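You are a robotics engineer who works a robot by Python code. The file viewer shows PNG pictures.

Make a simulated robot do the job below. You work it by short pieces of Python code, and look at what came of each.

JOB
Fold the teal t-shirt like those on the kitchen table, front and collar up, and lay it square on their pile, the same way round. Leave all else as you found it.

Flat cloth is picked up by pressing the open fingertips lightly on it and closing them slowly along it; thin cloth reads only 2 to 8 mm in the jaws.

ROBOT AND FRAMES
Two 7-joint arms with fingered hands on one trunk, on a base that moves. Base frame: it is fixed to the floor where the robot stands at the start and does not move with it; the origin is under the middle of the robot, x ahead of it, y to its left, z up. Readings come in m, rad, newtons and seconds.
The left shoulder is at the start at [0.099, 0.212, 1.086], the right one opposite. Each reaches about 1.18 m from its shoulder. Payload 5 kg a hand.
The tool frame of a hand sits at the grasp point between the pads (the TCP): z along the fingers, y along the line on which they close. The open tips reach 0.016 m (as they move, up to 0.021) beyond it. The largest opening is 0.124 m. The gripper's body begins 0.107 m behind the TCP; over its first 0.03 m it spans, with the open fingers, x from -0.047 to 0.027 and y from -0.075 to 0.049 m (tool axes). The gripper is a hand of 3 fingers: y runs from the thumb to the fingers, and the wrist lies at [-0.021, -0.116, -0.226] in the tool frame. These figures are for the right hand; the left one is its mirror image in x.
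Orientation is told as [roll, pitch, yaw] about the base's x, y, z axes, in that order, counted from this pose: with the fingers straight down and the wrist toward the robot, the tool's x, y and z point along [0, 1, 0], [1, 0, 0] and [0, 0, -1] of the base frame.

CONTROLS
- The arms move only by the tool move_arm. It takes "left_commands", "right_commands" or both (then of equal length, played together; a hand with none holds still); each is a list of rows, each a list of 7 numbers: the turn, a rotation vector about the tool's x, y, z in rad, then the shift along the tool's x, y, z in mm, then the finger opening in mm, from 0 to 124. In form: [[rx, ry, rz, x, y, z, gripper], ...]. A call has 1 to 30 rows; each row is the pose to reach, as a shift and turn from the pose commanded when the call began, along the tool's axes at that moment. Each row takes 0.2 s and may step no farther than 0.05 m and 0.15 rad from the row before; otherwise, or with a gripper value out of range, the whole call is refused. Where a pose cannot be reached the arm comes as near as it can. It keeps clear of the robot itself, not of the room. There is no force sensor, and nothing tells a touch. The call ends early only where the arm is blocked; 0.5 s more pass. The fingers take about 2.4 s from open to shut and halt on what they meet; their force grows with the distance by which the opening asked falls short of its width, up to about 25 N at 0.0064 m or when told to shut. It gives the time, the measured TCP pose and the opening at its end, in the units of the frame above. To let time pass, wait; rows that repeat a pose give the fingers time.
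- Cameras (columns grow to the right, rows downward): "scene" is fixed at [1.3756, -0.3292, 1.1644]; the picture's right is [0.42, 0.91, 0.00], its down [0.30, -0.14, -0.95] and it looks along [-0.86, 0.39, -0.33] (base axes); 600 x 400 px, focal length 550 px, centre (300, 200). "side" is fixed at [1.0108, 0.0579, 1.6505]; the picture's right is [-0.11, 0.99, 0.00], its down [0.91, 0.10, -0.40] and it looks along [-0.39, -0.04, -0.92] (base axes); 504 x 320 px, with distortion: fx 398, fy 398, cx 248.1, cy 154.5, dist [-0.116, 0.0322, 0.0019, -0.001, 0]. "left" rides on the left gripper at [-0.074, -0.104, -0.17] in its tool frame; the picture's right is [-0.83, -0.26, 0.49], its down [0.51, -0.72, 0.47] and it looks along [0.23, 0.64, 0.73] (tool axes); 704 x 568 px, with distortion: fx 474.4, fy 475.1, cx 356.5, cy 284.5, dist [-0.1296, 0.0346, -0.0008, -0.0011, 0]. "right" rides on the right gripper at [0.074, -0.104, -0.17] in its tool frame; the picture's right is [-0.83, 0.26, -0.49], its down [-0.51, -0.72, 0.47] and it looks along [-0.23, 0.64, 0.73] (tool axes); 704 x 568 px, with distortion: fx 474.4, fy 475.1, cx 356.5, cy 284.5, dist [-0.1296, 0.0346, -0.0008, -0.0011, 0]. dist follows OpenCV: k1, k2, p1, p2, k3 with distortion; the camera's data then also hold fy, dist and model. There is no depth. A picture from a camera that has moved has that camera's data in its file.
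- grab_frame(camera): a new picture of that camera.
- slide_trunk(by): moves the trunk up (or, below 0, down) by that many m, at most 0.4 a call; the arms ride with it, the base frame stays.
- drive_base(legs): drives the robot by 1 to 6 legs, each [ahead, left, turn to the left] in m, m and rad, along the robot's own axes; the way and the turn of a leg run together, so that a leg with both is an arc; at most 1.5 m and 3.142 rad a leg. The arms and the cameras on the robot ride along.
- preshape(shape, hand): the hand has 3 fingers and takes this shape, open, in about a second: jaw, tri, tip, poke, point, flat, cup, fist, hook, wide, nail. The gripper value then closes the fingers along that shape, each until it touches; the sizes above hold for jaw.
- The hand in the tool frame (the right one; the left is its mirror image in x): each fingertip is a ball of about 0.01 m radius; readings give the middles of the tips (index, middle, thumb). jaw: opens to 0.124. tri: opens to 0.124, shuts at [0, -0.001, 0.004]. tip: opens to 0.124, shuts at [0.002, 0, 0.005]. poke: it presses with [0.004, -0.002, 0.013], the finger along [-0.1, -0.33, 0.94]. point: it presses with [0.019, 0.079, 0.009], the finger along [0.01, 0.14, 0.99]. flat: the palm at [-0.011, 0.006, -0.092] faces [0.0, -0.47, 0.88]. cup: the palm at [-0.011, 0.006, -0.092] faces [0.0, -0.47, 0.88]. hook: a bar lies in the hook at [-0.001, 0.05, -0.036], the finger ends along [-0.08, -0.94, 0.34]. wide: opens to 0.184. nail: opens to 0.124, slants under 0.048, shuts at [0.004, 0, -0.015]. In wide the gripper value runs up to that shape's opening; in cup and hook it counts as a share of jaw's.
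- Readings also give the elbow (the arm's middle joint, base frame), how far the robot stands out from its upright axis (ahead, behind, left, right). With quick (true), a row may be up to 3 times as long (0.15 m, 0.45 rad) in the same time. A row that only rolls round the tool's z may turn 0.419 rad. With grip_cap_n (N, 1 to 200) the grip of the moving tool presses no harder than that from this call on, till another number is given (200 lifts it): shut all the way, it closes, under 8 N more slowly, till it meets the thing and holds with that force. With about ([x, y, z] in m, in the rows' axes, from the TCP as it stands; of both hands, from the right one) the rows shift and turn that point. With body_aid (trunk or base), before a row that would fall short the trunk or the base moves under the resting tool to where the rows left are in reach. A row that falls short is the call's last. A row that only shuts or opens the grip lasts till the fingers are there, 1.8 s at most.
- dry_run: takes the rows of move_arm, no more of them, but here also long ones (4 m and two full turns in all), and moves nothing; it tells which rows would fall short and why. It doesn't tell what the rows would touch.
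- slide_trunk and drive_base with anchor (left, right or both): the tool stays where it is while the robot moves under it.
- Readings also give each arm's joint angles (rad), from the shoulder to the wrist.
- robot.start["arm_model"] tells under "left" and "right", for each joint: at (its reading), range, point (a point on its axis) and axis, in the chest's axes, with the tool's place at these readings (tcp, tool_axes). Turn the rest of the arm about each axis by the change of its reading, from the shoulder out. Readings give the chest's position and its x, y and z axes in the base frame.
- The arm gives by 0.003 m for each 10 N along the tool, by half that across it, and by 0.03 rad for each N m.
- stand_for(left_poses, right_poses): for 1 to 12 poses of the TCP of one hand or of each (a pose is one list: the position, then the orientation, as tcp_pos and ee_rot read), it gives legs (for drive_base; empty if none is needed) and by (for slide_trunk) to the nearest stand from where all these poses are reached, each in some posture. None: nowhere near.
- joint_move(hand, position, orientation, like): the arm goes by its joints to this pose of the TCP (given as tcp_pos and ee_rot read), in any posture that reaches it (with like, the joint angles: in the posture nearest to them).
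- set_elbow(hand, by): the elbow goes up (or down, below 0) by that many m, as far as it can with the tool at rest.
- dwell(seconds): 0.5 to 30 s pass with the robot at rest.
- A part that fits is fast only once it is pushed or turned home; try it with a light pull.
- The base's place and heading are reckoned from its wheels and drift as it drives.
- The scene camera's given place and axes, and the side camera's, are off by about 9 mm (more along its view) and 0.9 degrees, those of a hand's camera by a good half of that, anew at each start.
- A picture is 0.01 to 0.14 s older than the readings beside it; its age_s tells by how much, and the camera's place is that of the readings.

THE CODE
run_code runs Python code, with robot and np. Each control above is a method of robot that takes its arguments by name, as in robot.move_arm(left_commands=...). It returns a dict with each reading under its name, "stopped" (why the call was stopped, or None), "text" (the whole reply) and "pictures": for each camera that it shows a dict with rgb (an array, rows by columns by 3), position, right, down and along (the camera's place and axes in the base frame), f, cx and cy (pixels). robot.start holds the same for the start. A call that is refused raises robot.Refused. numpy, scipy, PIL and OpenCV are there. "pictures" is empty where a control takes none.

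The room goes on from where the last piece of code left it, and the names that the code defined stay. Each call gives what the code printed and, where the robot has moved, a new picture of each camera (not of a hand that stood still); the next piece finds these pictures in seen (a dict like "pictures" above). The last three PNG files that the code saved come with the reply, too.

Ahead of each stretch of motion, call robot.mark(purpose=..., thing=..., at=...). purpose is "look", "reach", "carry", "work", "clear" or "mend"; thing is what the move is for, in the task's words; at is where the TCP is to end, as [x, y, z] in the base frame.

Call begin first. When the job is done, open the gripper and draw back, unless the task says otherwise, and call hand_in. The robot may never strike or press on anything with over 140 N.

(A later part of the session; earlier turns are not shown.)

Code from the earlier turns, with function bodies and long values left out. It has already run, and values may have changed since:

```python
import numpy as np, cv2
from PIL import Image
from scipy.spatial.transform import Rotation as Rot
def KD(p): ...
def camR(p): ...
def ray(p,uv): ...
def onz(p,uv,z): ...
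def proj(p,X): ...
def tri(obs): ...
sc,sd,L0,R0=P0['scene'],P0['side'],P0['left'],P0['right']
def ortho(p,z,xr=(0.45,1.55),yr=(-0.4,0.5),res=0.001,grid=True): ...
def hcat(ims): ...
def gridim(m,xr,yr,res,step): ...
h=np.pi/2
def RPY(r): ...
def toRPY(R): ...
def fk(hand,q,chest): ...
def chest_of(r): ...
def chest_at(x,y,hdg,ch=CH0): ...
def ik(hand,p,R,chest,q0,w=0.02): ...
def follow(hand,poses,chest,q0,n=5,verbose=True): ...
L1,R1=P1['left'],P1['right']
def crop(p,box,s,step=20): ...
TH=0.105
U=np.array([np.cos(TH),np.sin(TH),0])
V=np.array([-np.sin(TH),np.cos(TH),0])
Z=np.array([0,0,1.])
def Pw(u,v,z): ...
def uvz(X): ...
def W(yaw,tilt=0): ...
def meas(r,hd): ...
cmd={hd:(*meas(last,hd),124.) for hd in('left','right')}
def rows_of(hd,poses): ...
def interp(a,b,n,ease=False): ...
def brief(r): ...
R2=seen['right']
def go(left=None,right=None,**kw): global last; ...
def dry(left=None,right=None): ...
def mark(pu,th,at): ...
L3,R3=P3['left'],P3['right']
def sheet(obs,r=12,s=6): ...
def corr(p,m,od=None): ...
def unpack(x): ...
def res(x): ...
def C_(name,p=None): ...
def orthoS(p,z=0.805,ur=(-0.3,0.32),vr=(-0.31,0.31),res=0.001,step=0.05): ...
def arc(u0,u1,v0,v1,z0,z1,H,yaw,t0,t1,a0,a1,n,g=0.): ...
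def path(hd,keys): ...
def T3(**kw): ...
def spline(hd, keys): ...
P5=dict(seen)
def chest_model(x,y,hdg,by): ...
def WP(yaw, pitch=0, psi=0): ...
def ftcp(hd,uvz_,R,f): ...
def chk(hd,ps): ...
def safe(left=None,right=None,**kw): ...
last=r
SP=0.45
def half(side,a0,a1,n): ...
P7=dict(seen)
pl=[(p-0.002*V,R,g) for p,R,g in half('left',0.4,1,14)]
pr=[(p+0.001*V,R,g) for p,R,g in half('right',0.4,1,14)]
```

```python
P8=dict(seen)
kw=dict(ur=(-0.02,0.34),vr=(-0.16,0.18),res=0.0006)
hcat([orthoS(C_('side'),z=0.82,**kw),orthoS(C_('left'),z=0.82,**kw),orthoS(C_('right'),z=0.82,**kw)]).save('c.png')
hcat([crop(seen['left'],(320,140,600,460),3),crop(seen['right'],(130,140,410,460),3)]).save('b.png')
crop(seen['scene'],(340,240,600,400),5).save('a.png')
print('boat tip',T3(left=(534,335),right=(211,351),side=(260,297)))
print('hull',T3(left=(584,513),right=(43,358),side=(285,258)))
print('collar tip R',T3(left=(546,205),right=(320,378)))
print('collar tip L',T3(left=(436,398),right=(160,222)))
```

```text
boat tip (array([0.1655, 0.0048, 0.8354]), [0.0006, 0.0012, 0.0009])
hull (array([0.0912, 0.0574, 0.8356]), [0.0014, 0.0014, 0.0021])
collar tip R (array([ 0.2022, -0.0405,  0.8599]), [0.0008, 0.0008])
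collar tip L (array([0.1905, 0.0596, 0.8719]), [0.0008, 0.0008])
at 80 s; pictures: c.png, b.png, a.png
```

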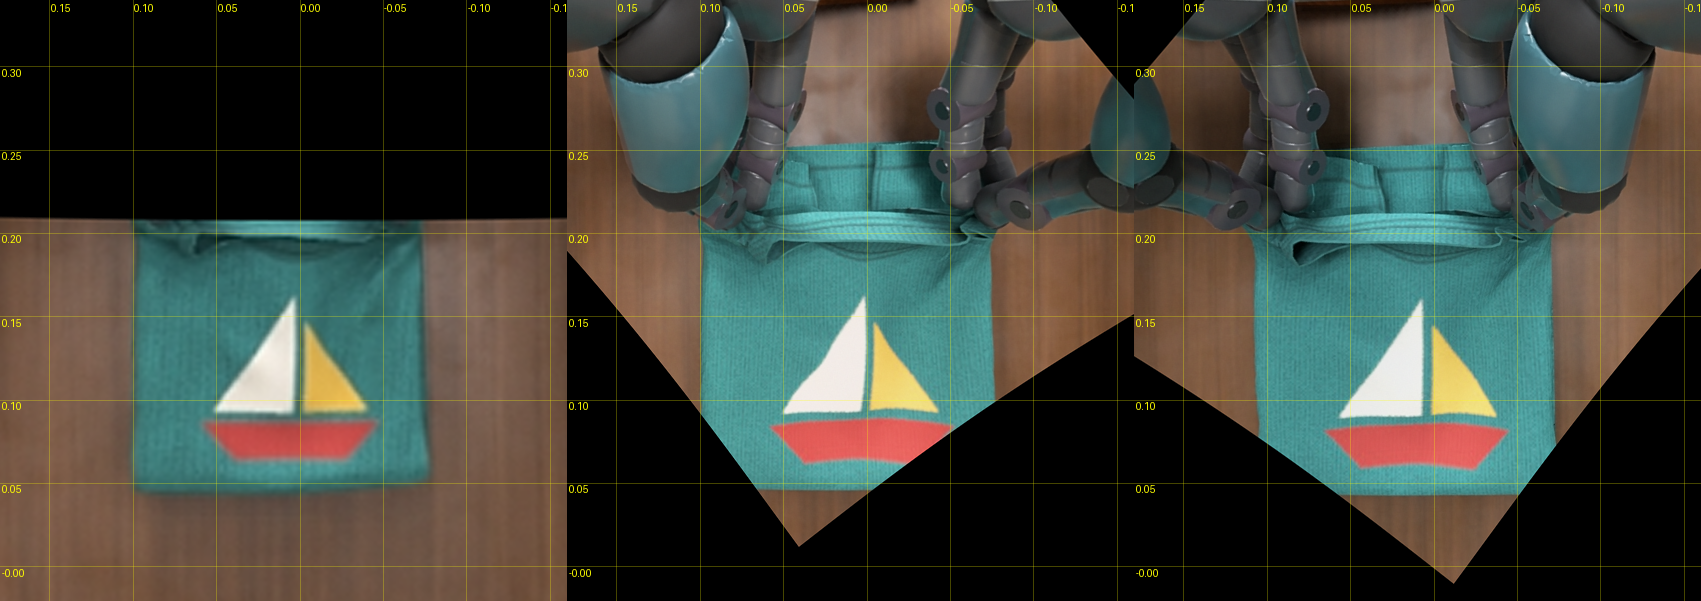

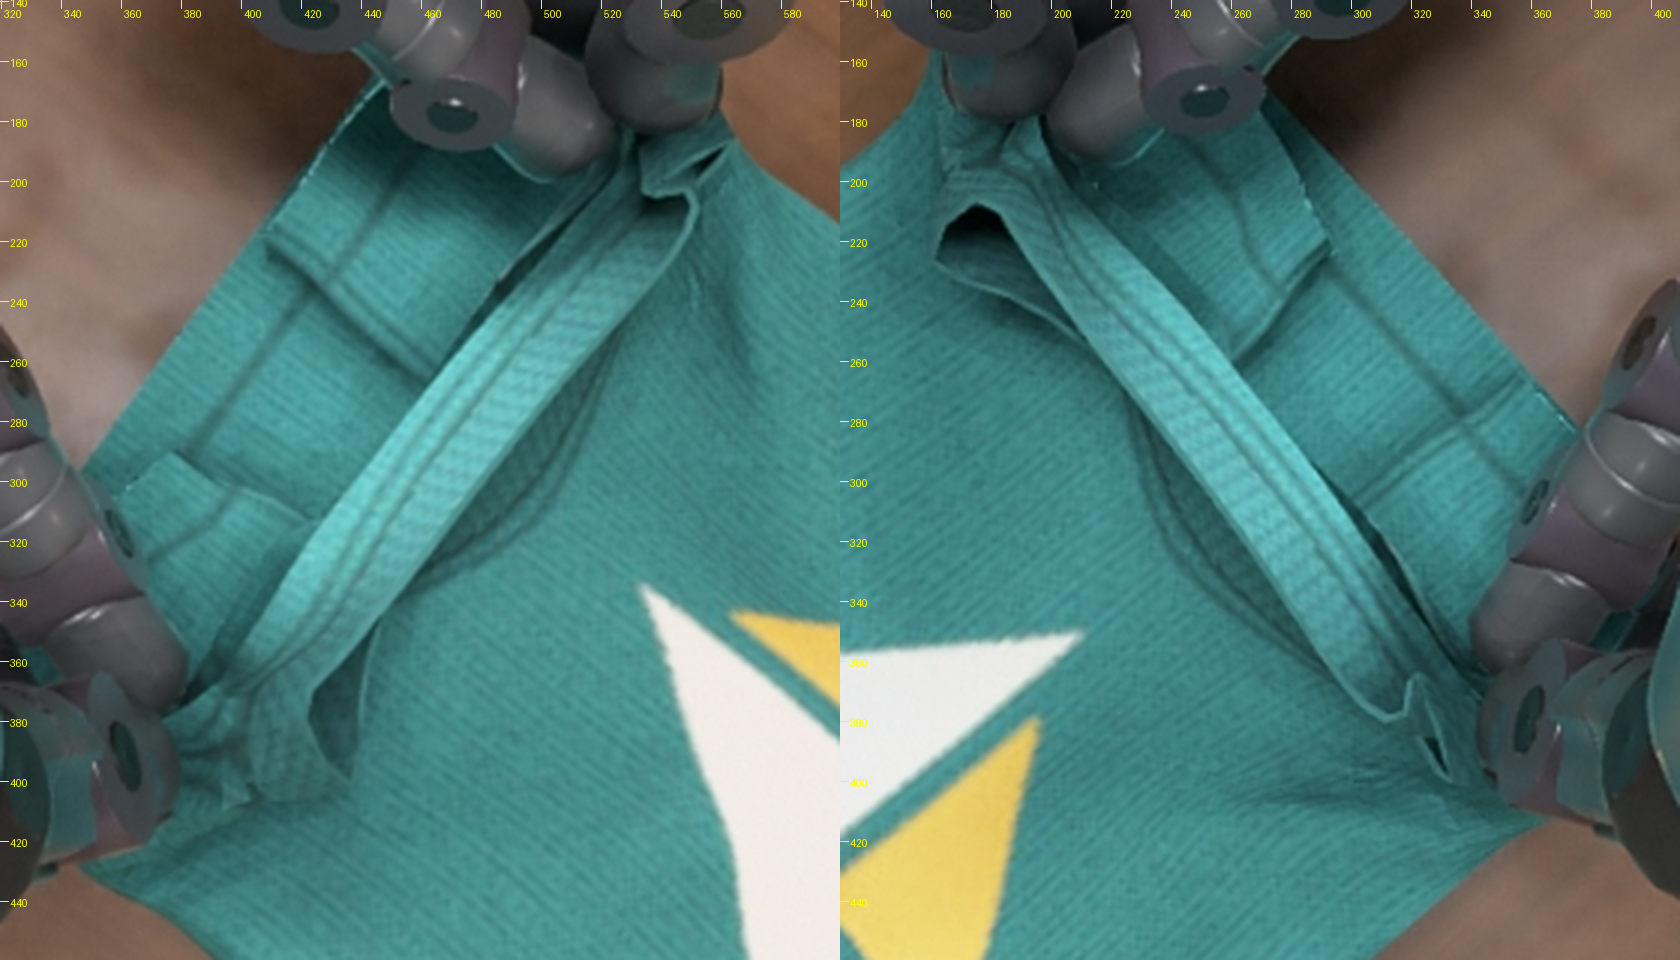

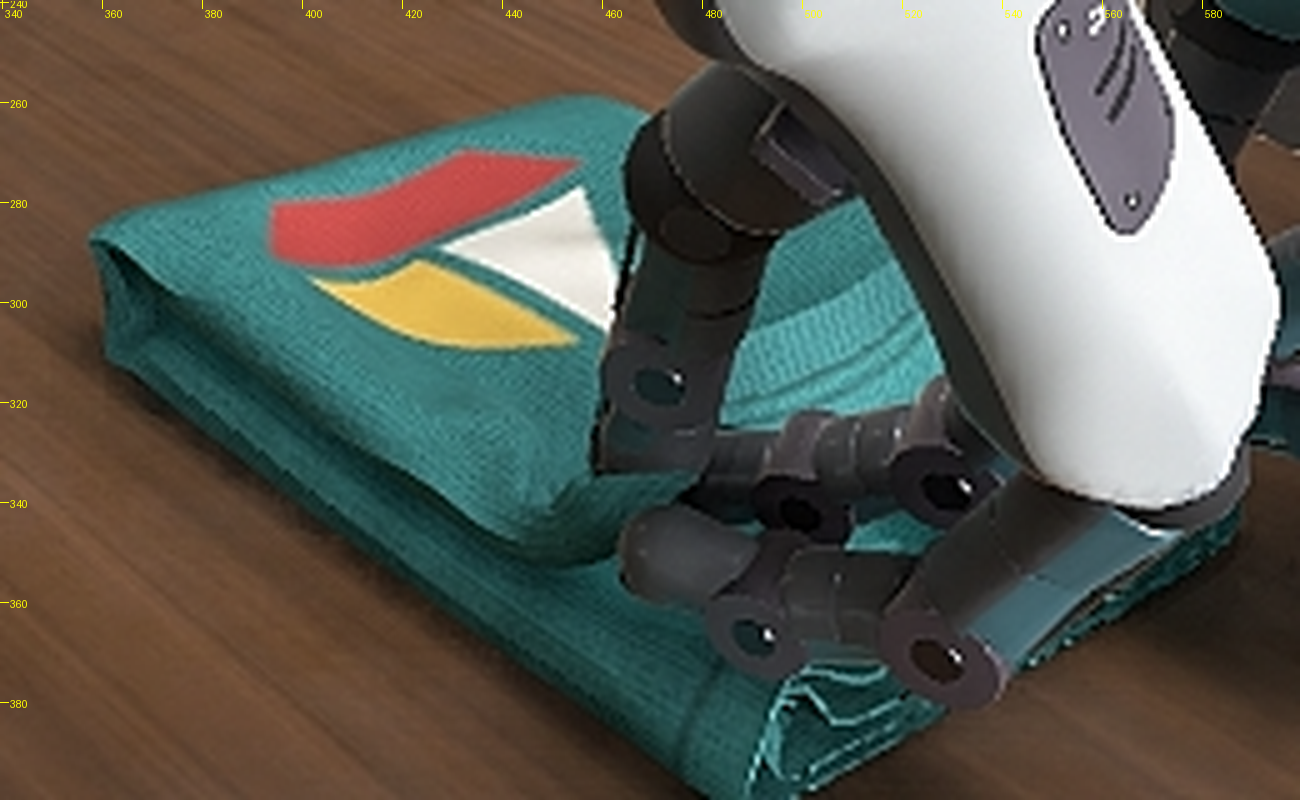

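```python
mark("clear","teal t-shirt, shoulders",Pw(0.21,0.085,0.91))
pl=spline('left',[((Pw(0.234,0.08,0.858),WP(-SP,0.3),20),4),((Pw(0.24,0.085,0.872),WP(-SP,0.1),26),2),((Pw(0.225,0.085,0.905),WP(-SP,0.0),28),2),((Pw(0.18,0.082,0.91),WP(-SP,-0.05),28),3)])
pr=spline('right',[((Pw(0.234,-0.056,0.858),WP(SP,0.3),20),4),((Pw(0.24,-0.06,0.872),WP(SP,0.1),26),2),((Pw(0.225,-0.06,0.905),WP(SP,0.0),28),2),((Pw(0.18,-0.058,0.91),WP(SP,-0.05),28),3)])
safe(pl,pr)
```

```text
t 83.9 stopped None
left uvz [0.1791 0.0828 0.9102] dev mm [-1.   0.7  0.2] rot dev 0.003 grip 0.0281 elb [0.5209, 0.5222, 1.1189] q [0.997, 0.705, -1.089, 1.806, 0.649, -1.049, 0.581]
   tips [[-0.008, 0.0231, 0.0048], [0.0157, 0.0238, 0.0043], [0.0007, -0.0258, 0.0041]] z [0.9063 0.9073 0.9049]
right uvz [ 0.1794 -0.0572  0.9108] dev mm [-0.7  0.7  0.8] rot dev 0.004 grip 0.027 elb [0.6234, -0.4308, 1.0824] q [0.934, 0.609, -1.0, 1.792, 0.592, -1.122, 0.539]
   tips [[0.009, 0.0233, 0.0045], [-0.0164, 0.0234, 0.0042], [-0.0013, -0.0244, 0.0043]] z [0.9073 0.908  0.9054]
chest [0.2621, -0.0049, 1.3703] [0.2663, -0.0071, 0.1]
at 84 s; pictures: scene, right, left, side
```

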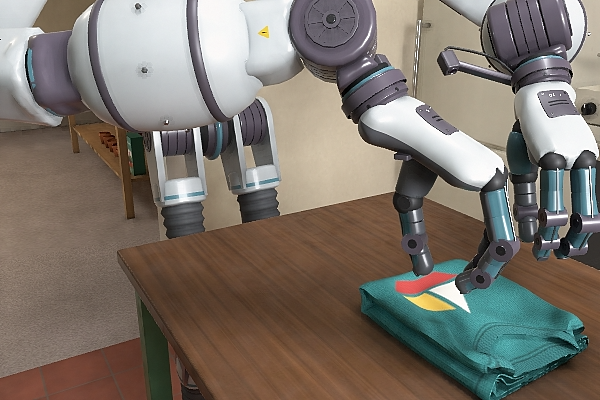

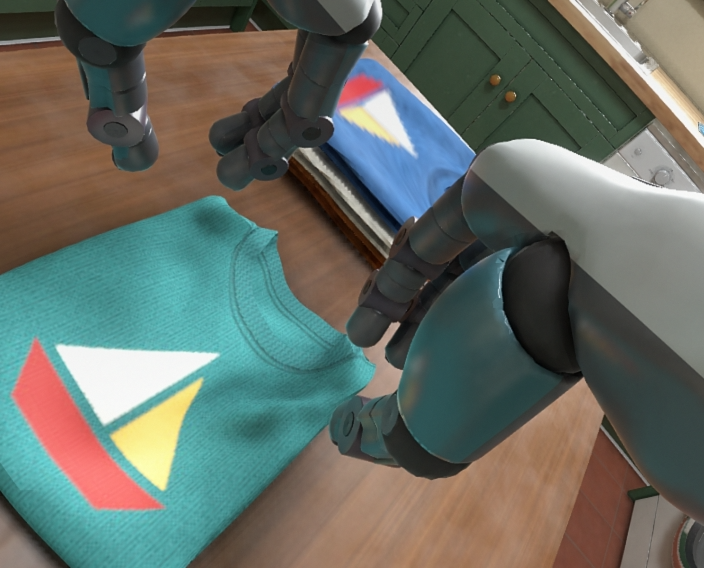

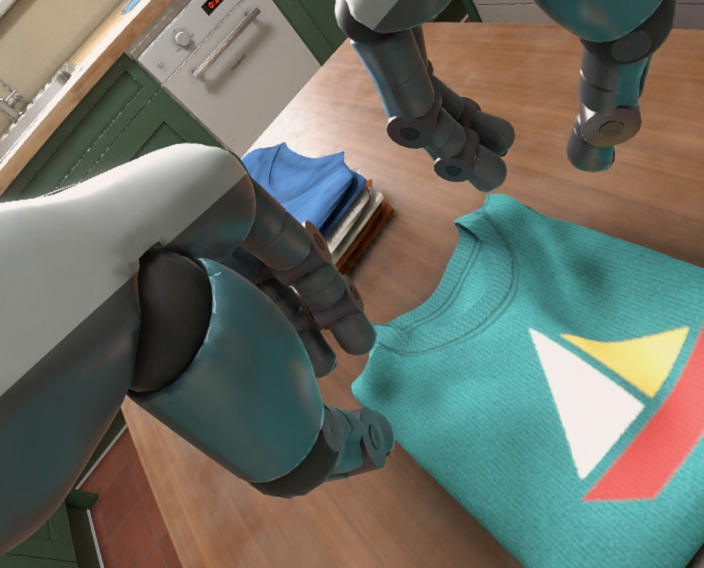

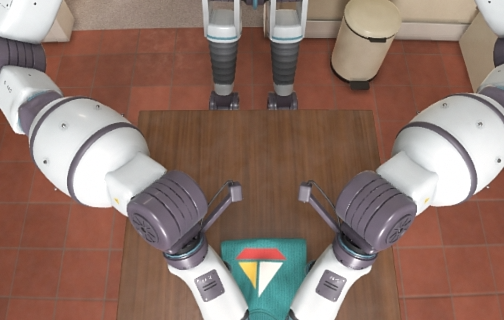

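```python
P9=dict(seen)
kw=dict(ur=(-0.02,0.34),vr=(-0.16,0.18),res=0.0006)
hcat([orthoS(C_('side'),z=0.825,**kw),orthoS(C_('left'),z=0.83,**kw),orthoS(C_('right'),z=0.83,**kw)]).save('c.png')
crop(seen['scene'],(340,240,600,400),5).save('a.png')
kw=dict(ur=(0.28,0.60),vr=(-0.12,0.24),res=0.0007)
ims=[orthoS(C_('left',L1),z=0.858,**kw),orthoS(C_('right',R1),z=0.858,**kw),orthoS(C_('right',P7['right']),z=0.858,**kw)]
ims2=[orthoS(C_('left',P7['left']),z=0.858,**kw),orthoS(C_('right',P8['right']),z=0.858,**kw),orthoS(C_('left',P8['left']),z=0.858,**kw)]
def vcat(ims):
    o=Image.new('RGB',(max(i.width for i in ims),sum(i.height for i in ims)));y=0
    for i in ims:o.paste(i,(0,y));y+=i.height
    return o
vcat([hcat(ims),hcat(ims2)]).save('b.png')
print('cornerL',T3(left=(351,388),right=(216,196),scene=(578,320)))
print('colL',T3(left=(375,325),right=(277,232),scene=(584,326)))
print('foldR top',T3(scene=(358,287),side=(220.5,241)))
X,e=tri([(C_('left',L1),(661,166.5)),(C_('right',R1),(10,49)),(C_('right',P7['right']),(533,78)),(C_('left',P8['left']),(78,81)),(C_('right',P9['right']),(416,156))]);print('pile boat tip',uvz(X),e)
```

```text
cornerL (array([0.2369, 0.0942, 0.8339]), [0.002, 0.0021, 0.0006])
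colL (array([0.2556, 0.0552, 0.8428]), [0.0069, 0.0059, 0.0126])
foldR top (array([ 0.0572, -0.0748,  0.8357]), [0.0015, 0.0015])
pile boat tip [0.4298 0.0511 0.8606] [0.002, 0.0036, 0.0025, 0.003, 0.0018]
at 84 s; pictures: c.png, a.png, b.png
```

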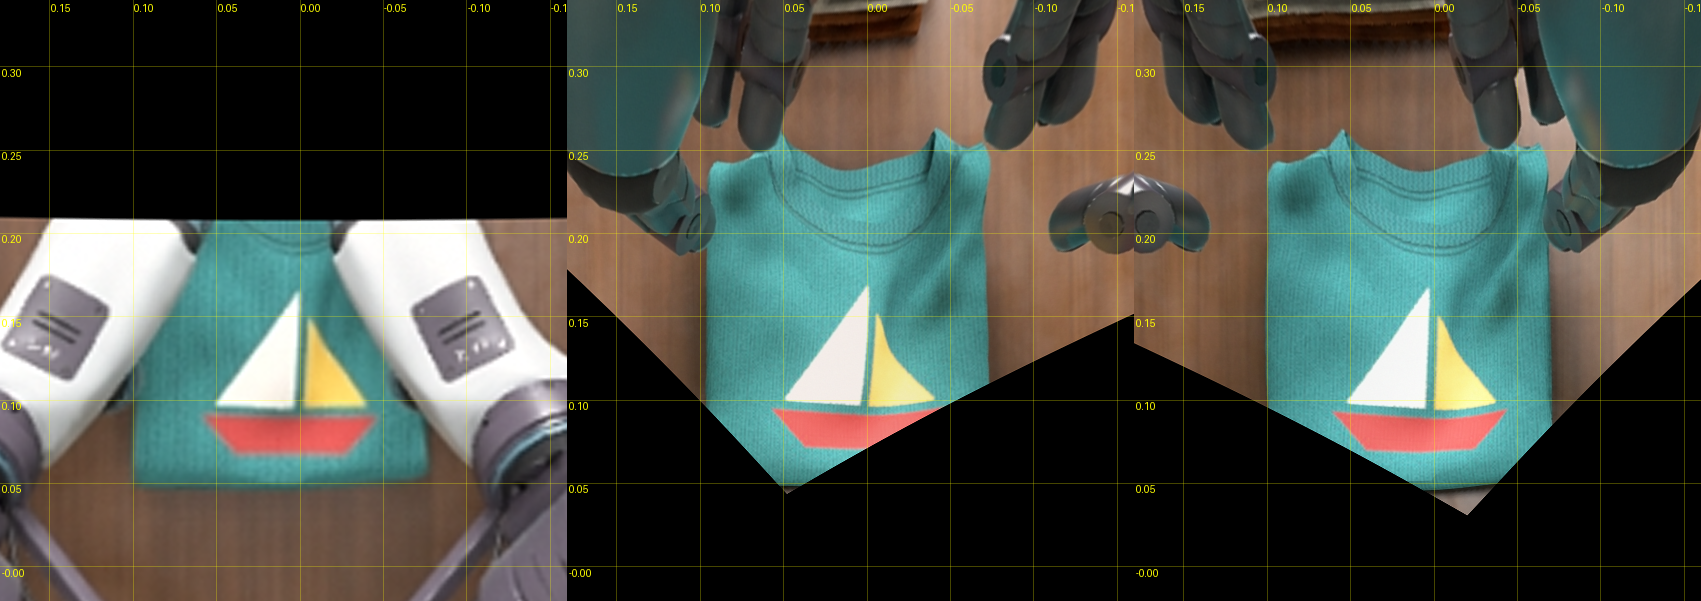

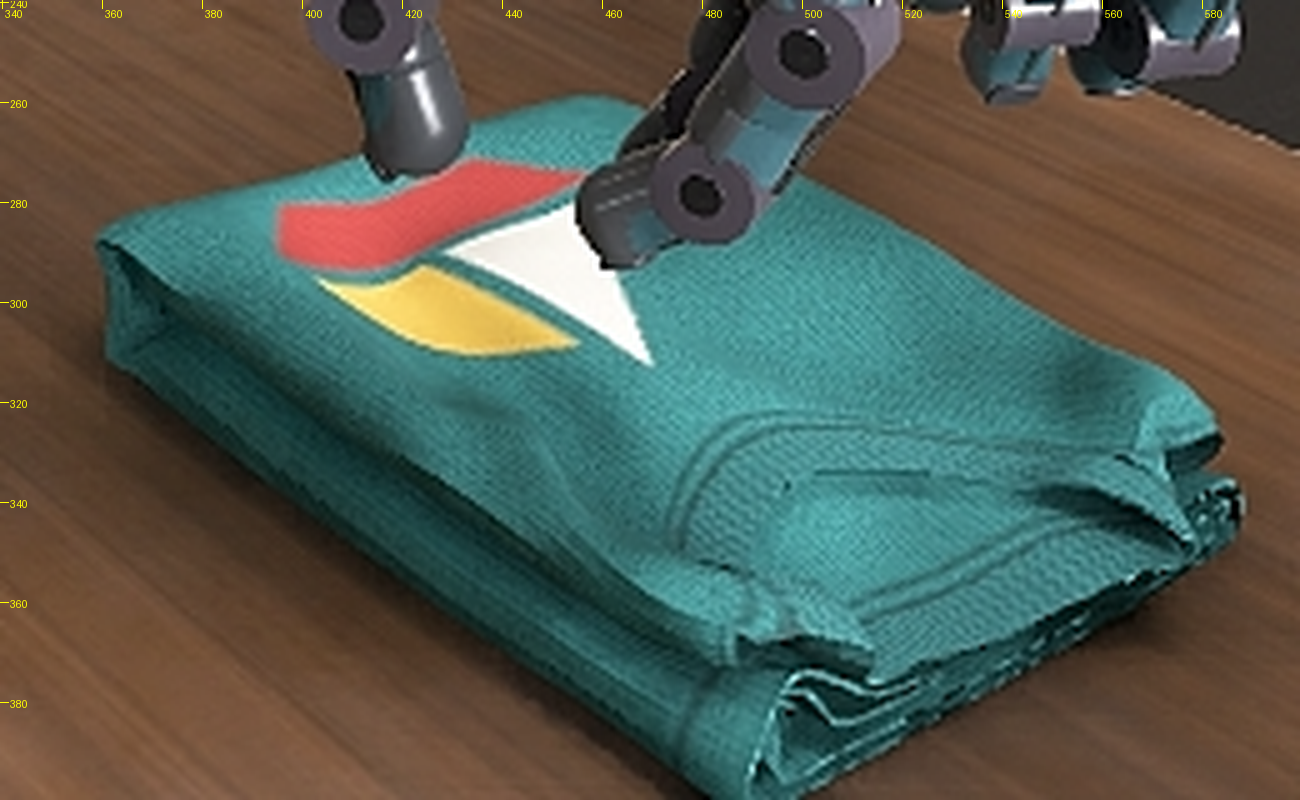

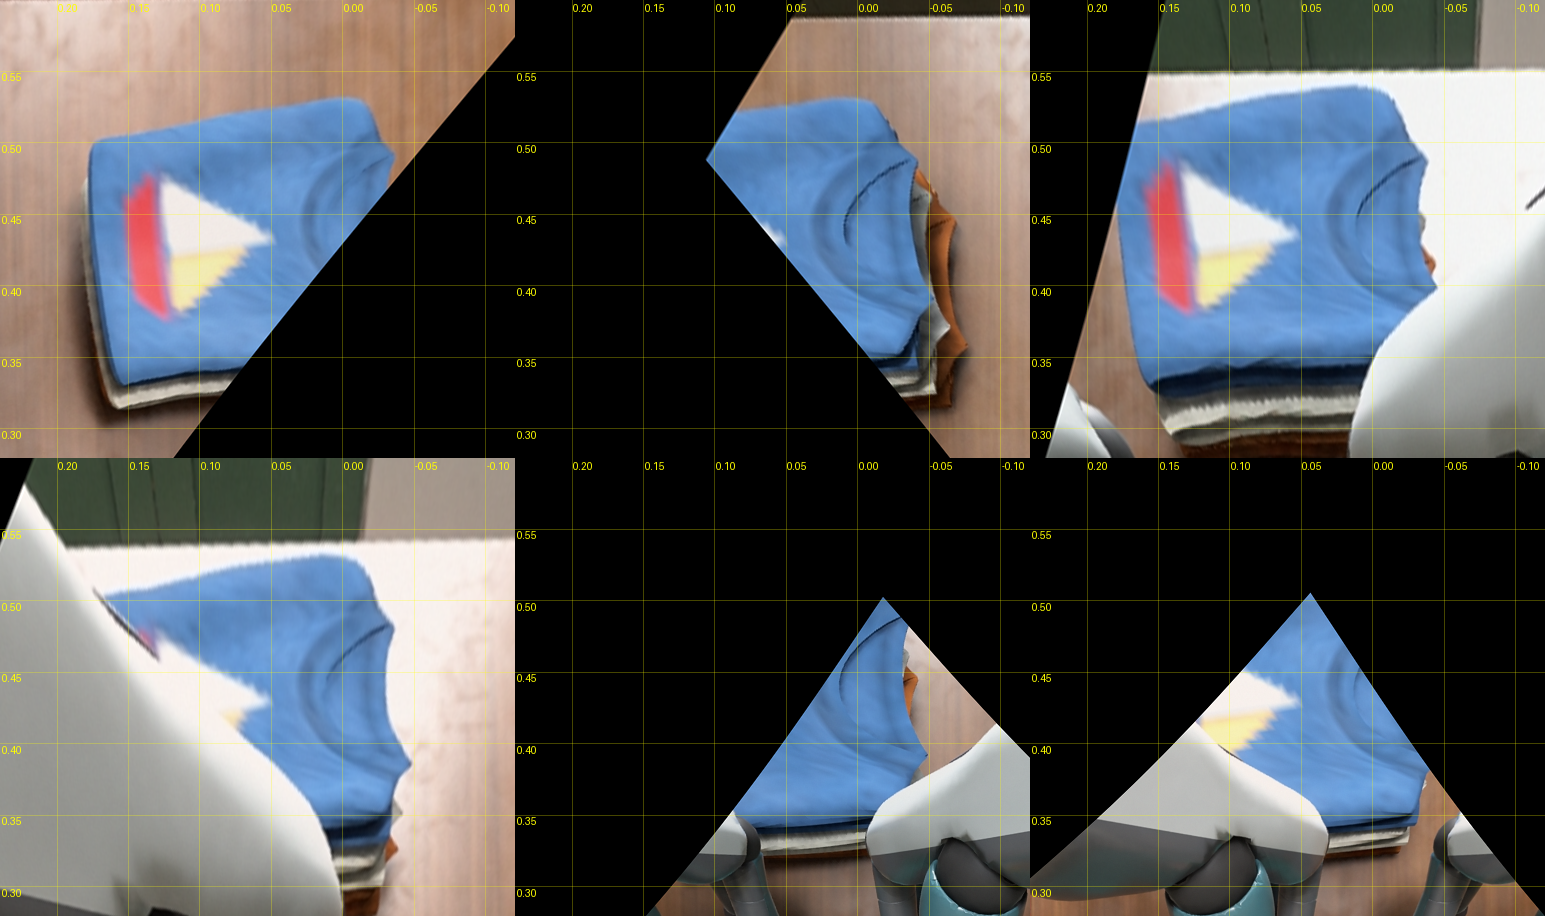

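```python
print('thigh cuff R',tri([(C_('scene'),(184,200)),(C_('side'),(222,36))]))
print('thigh cuff L',tri([(C_('scene'),(261,183)),(C_('side'),(285,37))]))
CHS={0.0:(0.0835,1.0977,0.631),0.13:(0.061,1.2204,0.512),0.275:(-0.003,1.371,0.176)}
def chest_model(x,y,hdg,by):
    ks=sorted(CHS); c=[np.polyval(np.polyfit(ks,[CHS[k][i] for k in ks],2),by) for i in range(3)]
    return chest_at(x,y,hdg,(np.array([c[0],0,c[1]]),Rot.from_euler('y',c[2]).as_matrix()))
def WT(yaw,tilt,psi=0):
    # tilt about the hand's own x: >0 lowers the thumb
    R=RPY([0,0,TH+yaw+psi]); return R@Rot.from_rotvec([-tilt,0,0]).as_matrix()
print(WT(0,0.5)@np.array([0,-0.03,0]))
FM0=Pw(0.05,0.012,0); FM1=Pw(0.418,0.168,0); PSI=-h+0.095
def carry_pose(hd,du,dv,z,yaw,tilt,s):
    A=Rot.from_euler('z',PSI*s).as_matrix(); return (FM0+(FM1-FM0)*s+A@(du*U+dv*V)+z*Z, WT(yaw,tilt,PSI*s))
for (yl,yr) in[(-0.5,1.1),(-0.6,0.8)]:
  for (bx,by_,bh,tb) in [(0.40,0.0,0.1,0.275),(0.40,0.1,0.1,0.275),(0.40,0.1,0.1,0.15)]:
    print('yaws',yl,yr,'stand',bx,by_,bh,tb)
    for hd,s,yw in(('left',1,yl),('right',-1,yr)):
        q=follow(hd,[carry_pose(hd,0.02,s*0.06,0.825,yw,0.4,0),carry_pose(hd,0.02,s*0.06,1.05,yw,0.4,0.4)],chest_of(last),last[hd+'_joint angles'],verbose=False)
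        follow(hd,[carry_pose(hd,0.17,s*0.06,1.07,yw,0.4,1),carry_pose(hd,0.02,s*0.06,0.885,yw,0.4,1)],chest_model(bx,by_,bh,tb),q,n=6)
```

```text
thigh cuff R (array([ 0.2648, -0.0965,  0.7663]), [0.0001, 0.0001])
thigh cuff L (array([0.2595, 0.0798, 0.7791]), [0.0004, 0.0004])
[-0.0262 -0.0028 -0.0144]
yaws -0.5 1.1 stand 0.4 0.0 0.1 0.275
left [1.27 0.11 1.07] q [ 1.58  0.05 -1.08  0.16  2.06 -1.68 -1.84] err 0.018 0.11 elb [0.87 0.25 1.3 ] wr [1.31 0.29 1.24]
left [1.24 0.26 0.88] q [ 1.39  0.2  -1.06  0.16  1.99 -1.61 -2.1 ] err 0.032 0.20 elb [0.84 0.32 1.22] wr [1.25 0.42 1.08]
right [1.16 0.09 1.07] q [ 0.87  0.13 -0.77  1.79 -0.36 -1.69  0.97] err 0.000 0.00 elb [ 0.77 -0.22  1.02] wr [0.96 0.12 1.23]
right [1.13 0.23 0.88] q [ 0.78 -0.07 -0.96  1.38 -0.56 -1.5   1.28] err 0.000 0.00 elb [ 0.72 -0.12  0.99] wr [0.93 0.26 1.05]
yaws -0.5 1.1 stand 0.4 0.1 0.1 0.275
left [1.27 0.11 1.07] q [ 1.57 -0.05 -1.1   0.16  2.08 -1.59 -1.78] err 0.017 0.11 elb [0.87 0.3  1.3 ] wr [1.31 0.29 1.24]
left [1.24 0.26 0.88] q [ 1.38  0.1  -1.07  0.16  2.01 -1.56 -2.04] err 0.025 0.16 elb [0.85 0.37 1.21] wr [1.26 0.43 1.07]
right [1.16 0.09 1.07] q [ 0.81  0.3  -0.68  1.92 -0.26 -1.65  0.93] err 0.000 0.00 elb [ 0.75 -0.2   1.01] wr [0.96 0.12 1.23]
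right [1.13 0.23 0.88] q [ 0.7   0.1  -0.9   1.58 -0.52 -1.48  1.21] err 0.000 0.00 elb [ 0.7  -0.1   0.96] wr [0.93 0.26 1.05]
yaws -0.5 1.1 stand 0.4 0.1 0.1 0.15
left [1.27 0.11 1.07] q [ 1.91  0.11 -1.03  0.58  2.1  -1.65 -1.44] err 0.000 0.00 elb [0.92 0.39 1.18] wr [1.35 0.29 1.23]
left [1.24 0.26 0.88] q [ 1.7   0.29 -1.05  0.61  2.08 -1.68 -1.69] err 0.000 0.00 elb [0.88 0.47 1.09] wr [1.32 0.44 1.05]
right [1.16 0.09 1.07] q [ 1.26  0.27 -0.63  2.1  -0.19 -1.95  0.81] err 0.000 0.00 elb [ 0.85 -0.18  0.92] wr [0.96 0.12 1.23]
right [1.13 0.23 0.88] q [ 1.09  0.12 -0.91  1.88 -0.45 -1.78  1.08] err 0.000 0.00 elb [ 0.79 -0.1   0.85] wr [0.93 0.26 1.05]
yaws -0.6 0.8 stand 0.4 0.0 0.1 0.275
left [1.27 0.11 1.07] q [ 1.58  0.04 -1.12  0.16  2.07 -1.71 -1.9 ] err 0.025 0.16 elb [0.87 0.25 1.31] wr [1.31 0.28 1.25]
left [1.24 0.26 0.88] q [ 1.4   0.19 -1.11  0.16  1.99 -1.64 -2.16] err 0.038 0.24 elb [0.84 0.32 1.22] wr [1.25 0.41 1.09]
right [1.16 0.09 1.07] q [ 0.95  0.06 -0.83  1.65 -0.47 -1.91  1.16] err 0.000 0.00 elb [ 0.79 -0.18  1.04] wr [0.98 0.17 1.23]
right [1.13 0.23 0.88] q [ 0.85 -0.18 -0.98  1.18 -0.59 -1.72  1.49] err 0.000 0.00 elb [ 0.73 -0.06  1.02] wr [0.95 0.32 1.05]
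yaws -0.6 0.8 stand 0.4 0.1 0.1 0.275
left [1.27 0.11 1.07] q [ 1.58 -0.06 -1.12  0.16  2.08 -1.63 -1.84] err 0.024 0.15 elb [0.87 0.3  1.3 ] wr [1.31 0.29 1.25]
left [1.24 0.26 0.88] q [ 1.39  0.09 -1.1   0.16  1.99 -1.6  -2.09] err 0.031 0.20 elb [0.85 0.37 1.22] wr [1.26 0.42 1.08]
right [1.16 0.09 1.07] q [ 0.89  0.23 -0.76  1.8  -0.41 -1.89  1.11] err 0.000 0.00 elb [ 0.77 -0.16  1.03] wr [0.98 0.17 1.23]
right [1.13 0.23 0.88] q [ 0.78  0.01 -0.94  1.43 -0.57 -1.73  1.42] err 0.000 0.00 elb [ 0.72 -0.05  0.99] wr [0.95 0.32 1.05]
yaws -0.6 0.8 stand 0.4 0.1 0.1 0.15
left [1.27 0.11 1.07] q [ 1.97 -0.01 -1.05  0.32  2.1  -1.8  -1.61] err 0.000 0.00 elb [0.93 0.33 1.21] wr [1.37 0.28 1.23]
left [1.24 0.26 0.88] q [ 1.75  0.2  -1.08  0.42  2.06 -1.8  -1.83] err 0.000 0.00 elb [0.9  0.43 1.11] wr [1.34 0.43 1.05]
right [1.16 0.09 1.07] q [ 1.16 -0.04 -0.49  1.99 -0.72 -1.98  0.63] err 0.000 0.00 elb [ 0.81 -0.03  0.88] wr [0.98 0.17 1.23]
right [1.13 0.23 0.88] q [ 0.95 -0.15 -0.71  1.73 -0.86 -1.82  1.01] err 0.000 0.00 elb [0.72 0.02 0.83] wr [0.95 0.32 1.05]
at 84 s; pictures: none, as the robot has not moved
```

```python
print('leg NR foot',uvz(onz(C_('right',R2),(50,503),0.0)),uvz(onz(C_('right',R3),(50,502),0.0)),'leg NL foot',uvz(onz(C_('left',P5['left']),(685,520),0.0)))
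for z in(0.40,0.45,0.5): print('knee',z,onz(C_('side'),(222,106),z),onz(C_('side'),(211,102),z),onz(C_('side'),(297,102),z))
print('toe at start',onz(C_('side',sd),(238,109),0.03))
for (yl,yr) in[(-0.2,1.05)]:
  for (bx,by_,bh,tb) in [(0.41,0.03,0.0,0.2),(0.41,0.05,-0.15,0.2),(0.41,0.05,-0.15,0.275),(0.38,0.04,-0.25,0.22)]:
    print('yaws',yl,yr,'stand',bx,by_,bh,tb)
    for hd,s,yw in(('left',1,yl),('right',-1,yr)):
        q=follow(hd,[carry_pose(hd,0.02,s*0.06,0.825,yw,0.4,0),carry_pose(hd,0.02,s*0.06,1.05,yw,0.4,0.4)],chest_model(0.2664,-0.007,0.1,tb),last[hd+'_joint angles'],verbose=(bh==0))
        follow(hd,[carry_pose(hd,0.19,s*0.06,1.08,yw,0.4,1),carry_pose(hd,0.02,s*0.06,0.885,yw,0.4,1),carry_pose(hd,-0.04,s*0.06,0.89,yw,0.4,1)],chest_model(bx,by_,bh,tb),q,n=5)
crop(seen['side'],(180,0,330,130),6).save('a.png')
```

```text
leg NR foot [-0.2302 -0.2659  0.    ] [-0.2215 -0.2656  0.    ] leg NL foot [-0.2344  0.2692  0.    ]
knee 0.4 [ 0.2806 -0.1162  0.4   ] [ 0.2681 -0.1584  0.4   ] [0.2342 0.1537 0.4   ]
knee 0.45 [ 0.3094 -0.1093  0.45  ] [ 0.2974 -0.1498  0.45  ] [0.2648 0.1499 0.45  ]
knee 0.5 [ 0.3383 -0.1023  0.5   ] [ 0.3267 -0.1412  0.5   ] [0.2955 0.146  0.5   ]
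toe at start [ 0.0754 -0.0907  0.03  ]
yaws -0.2 1.05 stand 0.41 0.03 0.0 0.2
left [0.85 0.13 0.82] q [ 0.69  0.76 -0.92  2.25 -0.16 -1.11  1.05] err 0.000 0.00 elb [0.4  0.53 0.94] wr [0.65 0.17 0.99]
left [1.02 0.19 1.05] q [ 1.35  0.91 -0.94  1.89  1.21 -0.76  0.06] err 0.000 0.00 elb [0.54 0.59 1.12] wr [0.88 0.33 1.21]
left [1.28 0.09 1.08] q [ 1.58  0.43 -0.84  1.02  1.92 -1.39 -1.14] err 0.000 0.00 elb [0.89 0.42 1.15] wr [1.3  0.28 1.24]
left [1.24 0.26 0.88] q [ 1.36  0.57 -0.8   0.89  1.98 -1.46 -1.52] err 0.000 0.00 elb [0.82 0.48 1.07] wr [1.27 0.45 1.05]
left [1.23 0.32 0.89] q [ 1.36  0.63 -0.78  0.86  2.   -1.52 -1.56] err 0.000 0.00 elb [0.81 0.5  1.08] wr [1.25 0.51 1.05]
right [0.86 0.01 0.82] q [ 0.99  0.92 -1.09  2.03  1.06 -0.47 -0.14] err 0.000 0.00 elb [ 0.57 -0.55  1.03] wr [ 0.8  -0.17  0.99]
right [0.96 0.09 1.05] q [ 1.15  0.53 -0.8   2.14  0.43 -1.28  0.64] err 0.000 0.00 elb [ 0.68 -0.4   1.  ] wr [ 0.81 -0.04  1.21]
right [1.16 0.07 1.08] q [ 1.27  0.19 -0.91  1.93 -0.16 -1.92  1.05] err 0.000 0.00 elb [ 0.85 -0.25  1.  ] wr [0.97 0.11 1.24]
right [1.13 0.23 0.88] q [ 1.12 -0.03 -1.16  1.59 -0.38 -1.76  1.32] err 0.000 0.00 elb [ 0.8  -0.13  0.94] wr [0.94 0.27 1.05]
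right [1.12 0.29 0.89] q [ 1.13 -0.15 -1.19  1.48 -0.41 -1.77  1.35] err 0.000 0.00 elb [ 0.8  -0.08  0.95] wr [0.92 0.33 1.05]
yaws -0.2 1.05 stand 0.41 0.05 -0.15 0.2
left [1.28 0.09 1.08] q [ 1.51  0.63 -0.79  1.17  1.94 -1.33 -1.07] err 0.000 0.00 elb [0.9  0.45 1.13] wr [1.3  0.28 1.24]
left [1.24 0.26 0.88] q [ 1.23  0.77 -0.72  1.06  2.03 -1.38 -1.46] err 0.000 0.00 elb [0.83 0.52 1.07] wr [1.27 0.45 1.05]
left [1.23 0.32 0.89] q [ 1.21  0.83 -0.7   1.04  2.07 -1.44 -1.51] err 0.000 0.00 elb [0.81 0.54 1.08] wr [1.25 0.51 1.05]
right [1.16 0.07 1.08] q [ 1.29  0.09 -0.97  1.87 -0.14 -1.85  1.03] err 0.000 0.00 elb [ 0.82 -0.24  1.01] wr [0.97 0.11 1.24]
right [1.13 0.23 0.88] q [ 1.12 -0.12 -1.23  1.54 -0.37 -1.7   1.3 ] err 0.000 0.00 elb [ 0.77 -0.12  0.95] wr [0.94 0.27 1.05]
right [1.12 0.29 0.89] q [ 1.13 -0.24 -1.26  1.44 -0.4  -1.72  1.33] err 0.000 0.00 elb [ 0.77 -0.07  0.96] wr [0.92 0.33 1.05]
yaws -0.2 1.05 stand 0.41 0.05 -0.15 0.275
left [1.28 0.09 1.08] q [ 1.33  0.56 -0.95  0.95  2.04 -1.28 -1.28] err 0.000 0.00 elb [0.88 0.43 1.22] wr [1.3  0.28 1.24]
left [1.24 0.26 0.88] q [ 1.14  0.63 -0.9   0.69  2.12 -1.39 -1.7 ] err 0.000 0.00 elb [0.84 0.46 1.15] wr [1.27 0.45 1.05]
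left [1.23 0.32 0.89] q [ 1.13  0.69 -0.88  0.67  2.14 -1.45 -1.74] err 0.000 0.00 elb [0.83 0.49 1.16] wr [1.25 0.51 1.05]
right [1.16 0.07 1.08] q [ 0.94  0.05 -0.91  1.75 -0.27 -1.65  0.99] err 0.000 0.00 elb [ 0.74 -0.21  1.04] wr [0.97 0.11 1.24]
right [1.13 0.23 0.88] q [ 0.8  -0.17 -1.14  1.35 -0.51 -1.47  1.3 ] err 0.000 0.00 elb [ 0.69 -0.09  1.  ] wr [0.94 0.27 1.05]
right [1.12 0.29 0.89] q [ 0.81 -0.27 -1.16  1.25 -0.54 -1.49  1.33] err 0.000 0.00 elb [ 0.69 -0.04  1.01] wr [0.92 0.33 1.05]
yaws -0.2 1.05 stand 0.38 0.04 -0.25 0.22
left [1.28 0.09 1.08] q [ 1.45  0.71 -0.79  1.07  1.99 -1.34 -1.16] err 0.000 0.00 elb [0.89 0.43 1.16] wr [1.3  0.28 1.24]
left [1.24 0.26 0.88] q [ 1.19  0.82 -0.72  0.9   2.09 -1.4  -1.56] err 0.000 0.00 elb [0.83 0.49 1.1 ] wr [1.27 0.45 1.05]
left [1.23 0.32 0.89] q [ 1.17  0.87 -0.7   0.88  2.12 -1.46 -1.61] err 0.000 0.00 elb [0.82 0.51 1.11] wr [1.25 0.51 1.05]
right [1.16 0.07 1.08] q [ 1.25 -0.05 -1.    1.69 -0.17 -1.71  1.01] err 0.000 0.00 elb [ 0.76 -0.22  1.03] wr [0.97 0.11 1.24]
right [1.13 0.23 0.88] q [ 1.07 -0.26 -1.25  1.34 -0.39 -1.55  1.3 ] err 0.000 0.00 elb [ 0.72 -0.1   0.98] wr [0.94 0.27 1.05]
right [1.12 0.29 0.89] q [ 1.07 -0.37 -1.27  1.23 -0.41 -1.56  1.33] err 0.000 0.00 elb [ 0.71 -0.05  0.99] wr [0.92 0.33 1.05]
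at 84 s; pictures: a.png
```

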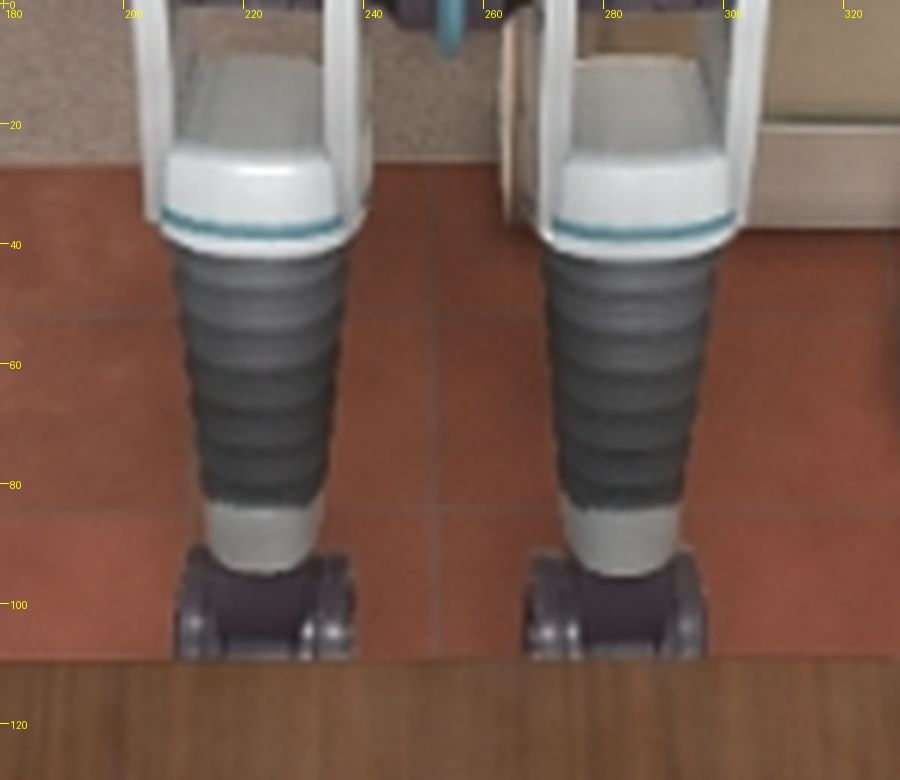

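```python
YL,YR,TL=-0.2,0.9,0.4
GS={'left':(Pw(0.0595,0.068,0.8285),WT(YL,TL),42.),'right':(Pw(0.074,-0.067,0.8285),WT(YR,TL),42.)}
GE={'left':(Pw(0.076,0.065,0.818),WT(YL,TL),0.),'right':(Pw(0.0846,-0.054,0.818),WT(YR,TL),0.)}
def held(hd,fm,psi,dz,dp=0.,g=0.):
    # pose of a hand when the fold's middle is at fm, the packet turned by psi, the pinch raised by dz and pitched by dp about the fold
    A=Rot.from_euler('z',psi).as_matrix(); p,R,_=GE[hd]
    return (np.array([fm[0],fm[1],0])+A@(p-FM0)+dz*Z, A@Rot.from_rotvec(dp*V).as_matrix()@R, g)
B0=np.array(last['robot x, y, heading']); B1=np.array([0.41,0.045,-0.12])
def rebase(pose,Ba,Bb):
    A=Rot.from_euler('z',Bb[2]-Ba[2]).as_matrix()
    return (A@(pose[0]-np.r_[Ba[:2],0])+np.r_[Bb[:2],0],A@pose[1],pose[2])
DIR=Rot.from_euler('z',PSI).as_matrix()@U
rows={}
for hd in('left','right'):
    ks=[(GS[hd][0]+0.04*Z,GS[hd][1],42.),GS[hd],GE[hd],held(hd,FM0+0.03*U,0,0.14),held(hd,FM0+0.08*U,-0.3,0.26)]
    ks+=[rebase(held(hd,FM1+d*DIR,PSI,z),B1,B0) for d,z in[(0.15,0.27),(0.08,0.19),(0.03,0.1),(0,0.07),(-0.05,0.07),(-0.06,0.13)]]
    rows[hd]=ks; print(hd,[np.round(uvz(k[0]),3).tolist() for k in ks[4:7]])
    q=follow(hd,[(k[0],k[1]) for k in ks],chest_of(last),last[hd+'_joint angles'],n=4)
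dry(rows['left'],rows['right'])
```

```text
left [[0.171, 0.055, 1.078], [0.326, 0.15, 1.088], [0.304, 0.216, 1.008]]
left [0.84 0.13 0.87] q [ 0.53  0.74 -0.99  2.12 -0.19 -1.04  1.11] err 0.000 0.00 elb [0.38 0.52 1.02] wr [0.64 0.17 1.03]
left [0.84 0.13 0.83] q [ 0.5   0.72 -1.    2.05 -0.26 -0.97  1.14] err 0.000 0.00 elb [0.37 0.51 1.01] wr [0.64 0.17 0.99]
left [0.85 0.13 0.82] q [ 0.51  0.7  -1.    2.   -0.25 -0.95  1.14] err 0.000 0.00 elb [0.38 0.5  1.01] wr [0.66 0.17 0.98]
left [0.88 0.13 0.96] q [ 0.7   0.73 -0.95  2.16  0.01 -1.15  1.02] err 0.000 0.00 elb [0.44 0.52 1.05] wr [0.69 0.17 1.12]
left [0.95 0.13 1.08] q [ 1.    0.79 -0.95  2.07  0.54 -0.96  0.68] err 0.000 0.00 elb [0.5  0.55 1.14] wr [0.78 0.22 1.24]
left [1.09 0.24 1.09] q [ 1.27  0.5  -0.75  0.97  1.88 -1.37 -1.24] err 0.000 0.00 elb [0.63 0.46 1.19] wr [1.07 0.43 1.25]
left [1.06 0.3  1.01] q [ 1.17  0.56 -0.73  0.92  1.91 -1.39 -1.38] err 0.000 0.00 elb [0.6  0.48 1.16] wr [1.04 0.49 1.17]
left [1.04 0.35 0.92] q [ 1.11  0.56 -0.72  0.78  1.93 -1.42 -1.57] err 0.000 0.00 elb [0.59 0.47 1.14] wr [1.02 0.54 1.08]
left [1.03 0.37 0.89] q [ 1.1   0.56 -0.71  0.7   1.93 -1.44 -1.66] err 0.000 0.00 elb [0.58 0.47 1.14] wr [1.01 0.57 1.05]
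left [1.01 0.42 0.89] q [ 1.09  0.6  -0.7   0.68  1.95 -1.49 -1.7 ] err 0.000 0.00 elb [0.57 0.49 1.14] wr [0.99 0.61 1.05]
left [1.01 0.43 0.95] q [ 1.09  0.67 -0.68  0.81  1.97 -1.5  -1.59] err 0.000 0.00 elb [0.56 0.52 1.15] wr [0.99 0.62 1.11]
right [[0.144, -0.061, 1.078], [0.215, 0.105, 1.088], [0.193, 0.171, 1.008]]
right [ 0.86 -0.01  0.87] q [ 0.8   0.9  -1.15  1.93  0.81 -0.39  0.13] err 0.000 0.00 elb [ 0.54 -0.55  1.11] wr [ 0.78 -0.18  1.03]
right [ 0.86 -0.01  0.83] q [ 0.77  0.87 -1.17  1.87  0.8  -0.33  0.1 ] err 0.000 0.00 elb [ 0.54 -0.54  1.1 ] wr [ 0.78 -0.18  0.99]
right [0.87 0.01 0.82] q [ 0.78  0.83 -1.18  1.82  0.8  -0.33  0.09] err 0.000 0.00 elb [ 0.54 -0.52  1.09] wr [ 0.79 -0.17  0.98]
right [0.9  0.01 0.96] q [ 0.95  0.89 -1.13  1.96  0.94 -0.51  0.14] err 0.000 0.00 elb [ 0.58 -0.54  1.14] wr [ 0.82 -0.16  1.12]
right [0.93 0.01 1.08] q [ 0.97  0.83 -0.93  2.11  0.64 -0.9   0.58] err 0.000 0.00 elb [ 0.6  -0.52  1.14] wr [ 0.8  -0.14  1.24]
right [0.99 0.18 1.09] q [ 1.07  0.1  -1.05  1.72 -0.21 -1.84  1.21] err 0.000 0.00 elb [ 0.69 -0.19  1.08] wr [0.79 0.21 1.25]
right [0.96 0.24 1.01] q [ 1.01  0.   -1.15  1.59 -0.29 -1.79  1.32] err 0.000 0.00 elb [ 0.66 -0.14  1.06] wr [0.76 0.27 1.17]
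right [0.94 0.29 0.92] q [ 0.94 -0.08 -1.22  1.41 -0.36 -1.69  1.44] err 0.000 0.00 elb [ 0.63 -0.11  1.03] wr [0.74 0.32 1.08]
right [0.93 0.32 0.89] q [ 0.92 -0.13 -1.25  1.32 -0.39 -1.66  1.49] err 0.000 0.00 elb [ 0.62 -0.08  1.03] wr [0.73 0.34 1.05]
right [0.91 0.36 0.89] q [ 0.92 -0.23 -1.27  1.23 -0.41 -1.67  1.52] err 0.000 0.00 elb [ 0.61 -0.04  1.04] wr [0.71 0.39 1.05]
right [0.9  0.37 0.95] q [ 0.96 -0.25 -1.24  1.3  -0.39 -1.75  1.45] err 0.000 0.00 elb [ 0.62 -0.03  1.05] wr [0.71 0.4  1.11]
every row is in reach
left fingertips at the last pose, as now bent (base frame): [[1.004, 0.403, 0.953], [1.028, 0.408, 0.953], [1.003, 0.449, 0.935]]
right fingertips at the last pose, as now bent (base frame): [[0.926, 0.374, 0.954], [0.92, 0.35, 0.954], [0.88, 0.376, 0.936]]
at 84 s; pictures: scene, side
```

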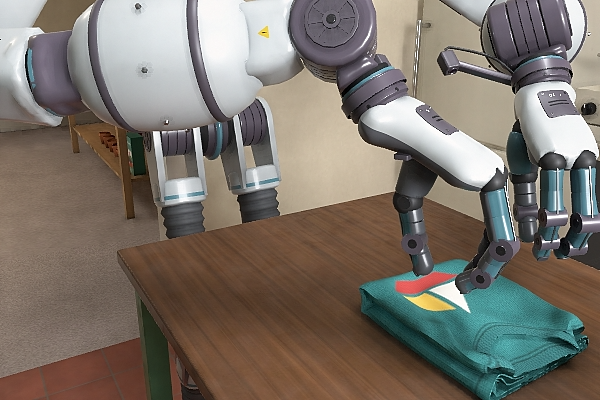

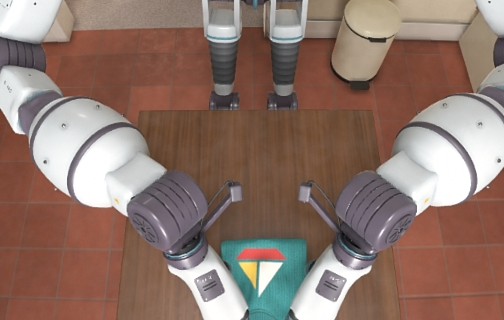

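```python
mark("reach","folded teal t-shirt, fold end",GS['left'][0])
ps={}
for hd in('left','right'):
    p,R,g=GS[hd]
    ps[hd]=spline(hd,[((p+0.05*Z+0.004*U,R,g),7),((p+0.018*Z,R,g),2),((p,R,g),3)])
safe(ps['left'],ps['right'])
```

```text
t 86.9 stopped None
left uvz [0.0588 0.0678 0.8286] dev mm [-0.6 -0.3  0.1] rot dev 0.004 grip 0.0415 elb [0.3755, 0.5175, 1.0204] q [0.52, 0.733, -1.035, 2.053, -0.267, -0.976, 1.173]
   tips [[-0.0092, 0.0299, 0.005], [0.0156, 0.0304, 0.0049], [0.0001, -0.0308, 0.0035]] z [0.8357 0.836  0.8133]
right uvz [ 0.0724 -0.067   0.8299] dev mm [-1.6 -0.1  1.4] rot dev 0.007 grip 0.041 elb [0.5296, -0.5337, 1.0907] q [0.73, 0.859, -1.121, 1.868, 0.824, -0.347, 0.054]
   tips [[0.0081, 0.0302, 0.0052], [-0.016, 0.0303, 0.0045], [-0.0011, -0.0318, 0.0022]] z [0.8371 0.8378 0.8153]
chest [0.2618, -0.0049, 1.3704] [0.2663, -0.0071, 0.1]
at 87 s; pictures: scene, right, left, side
```

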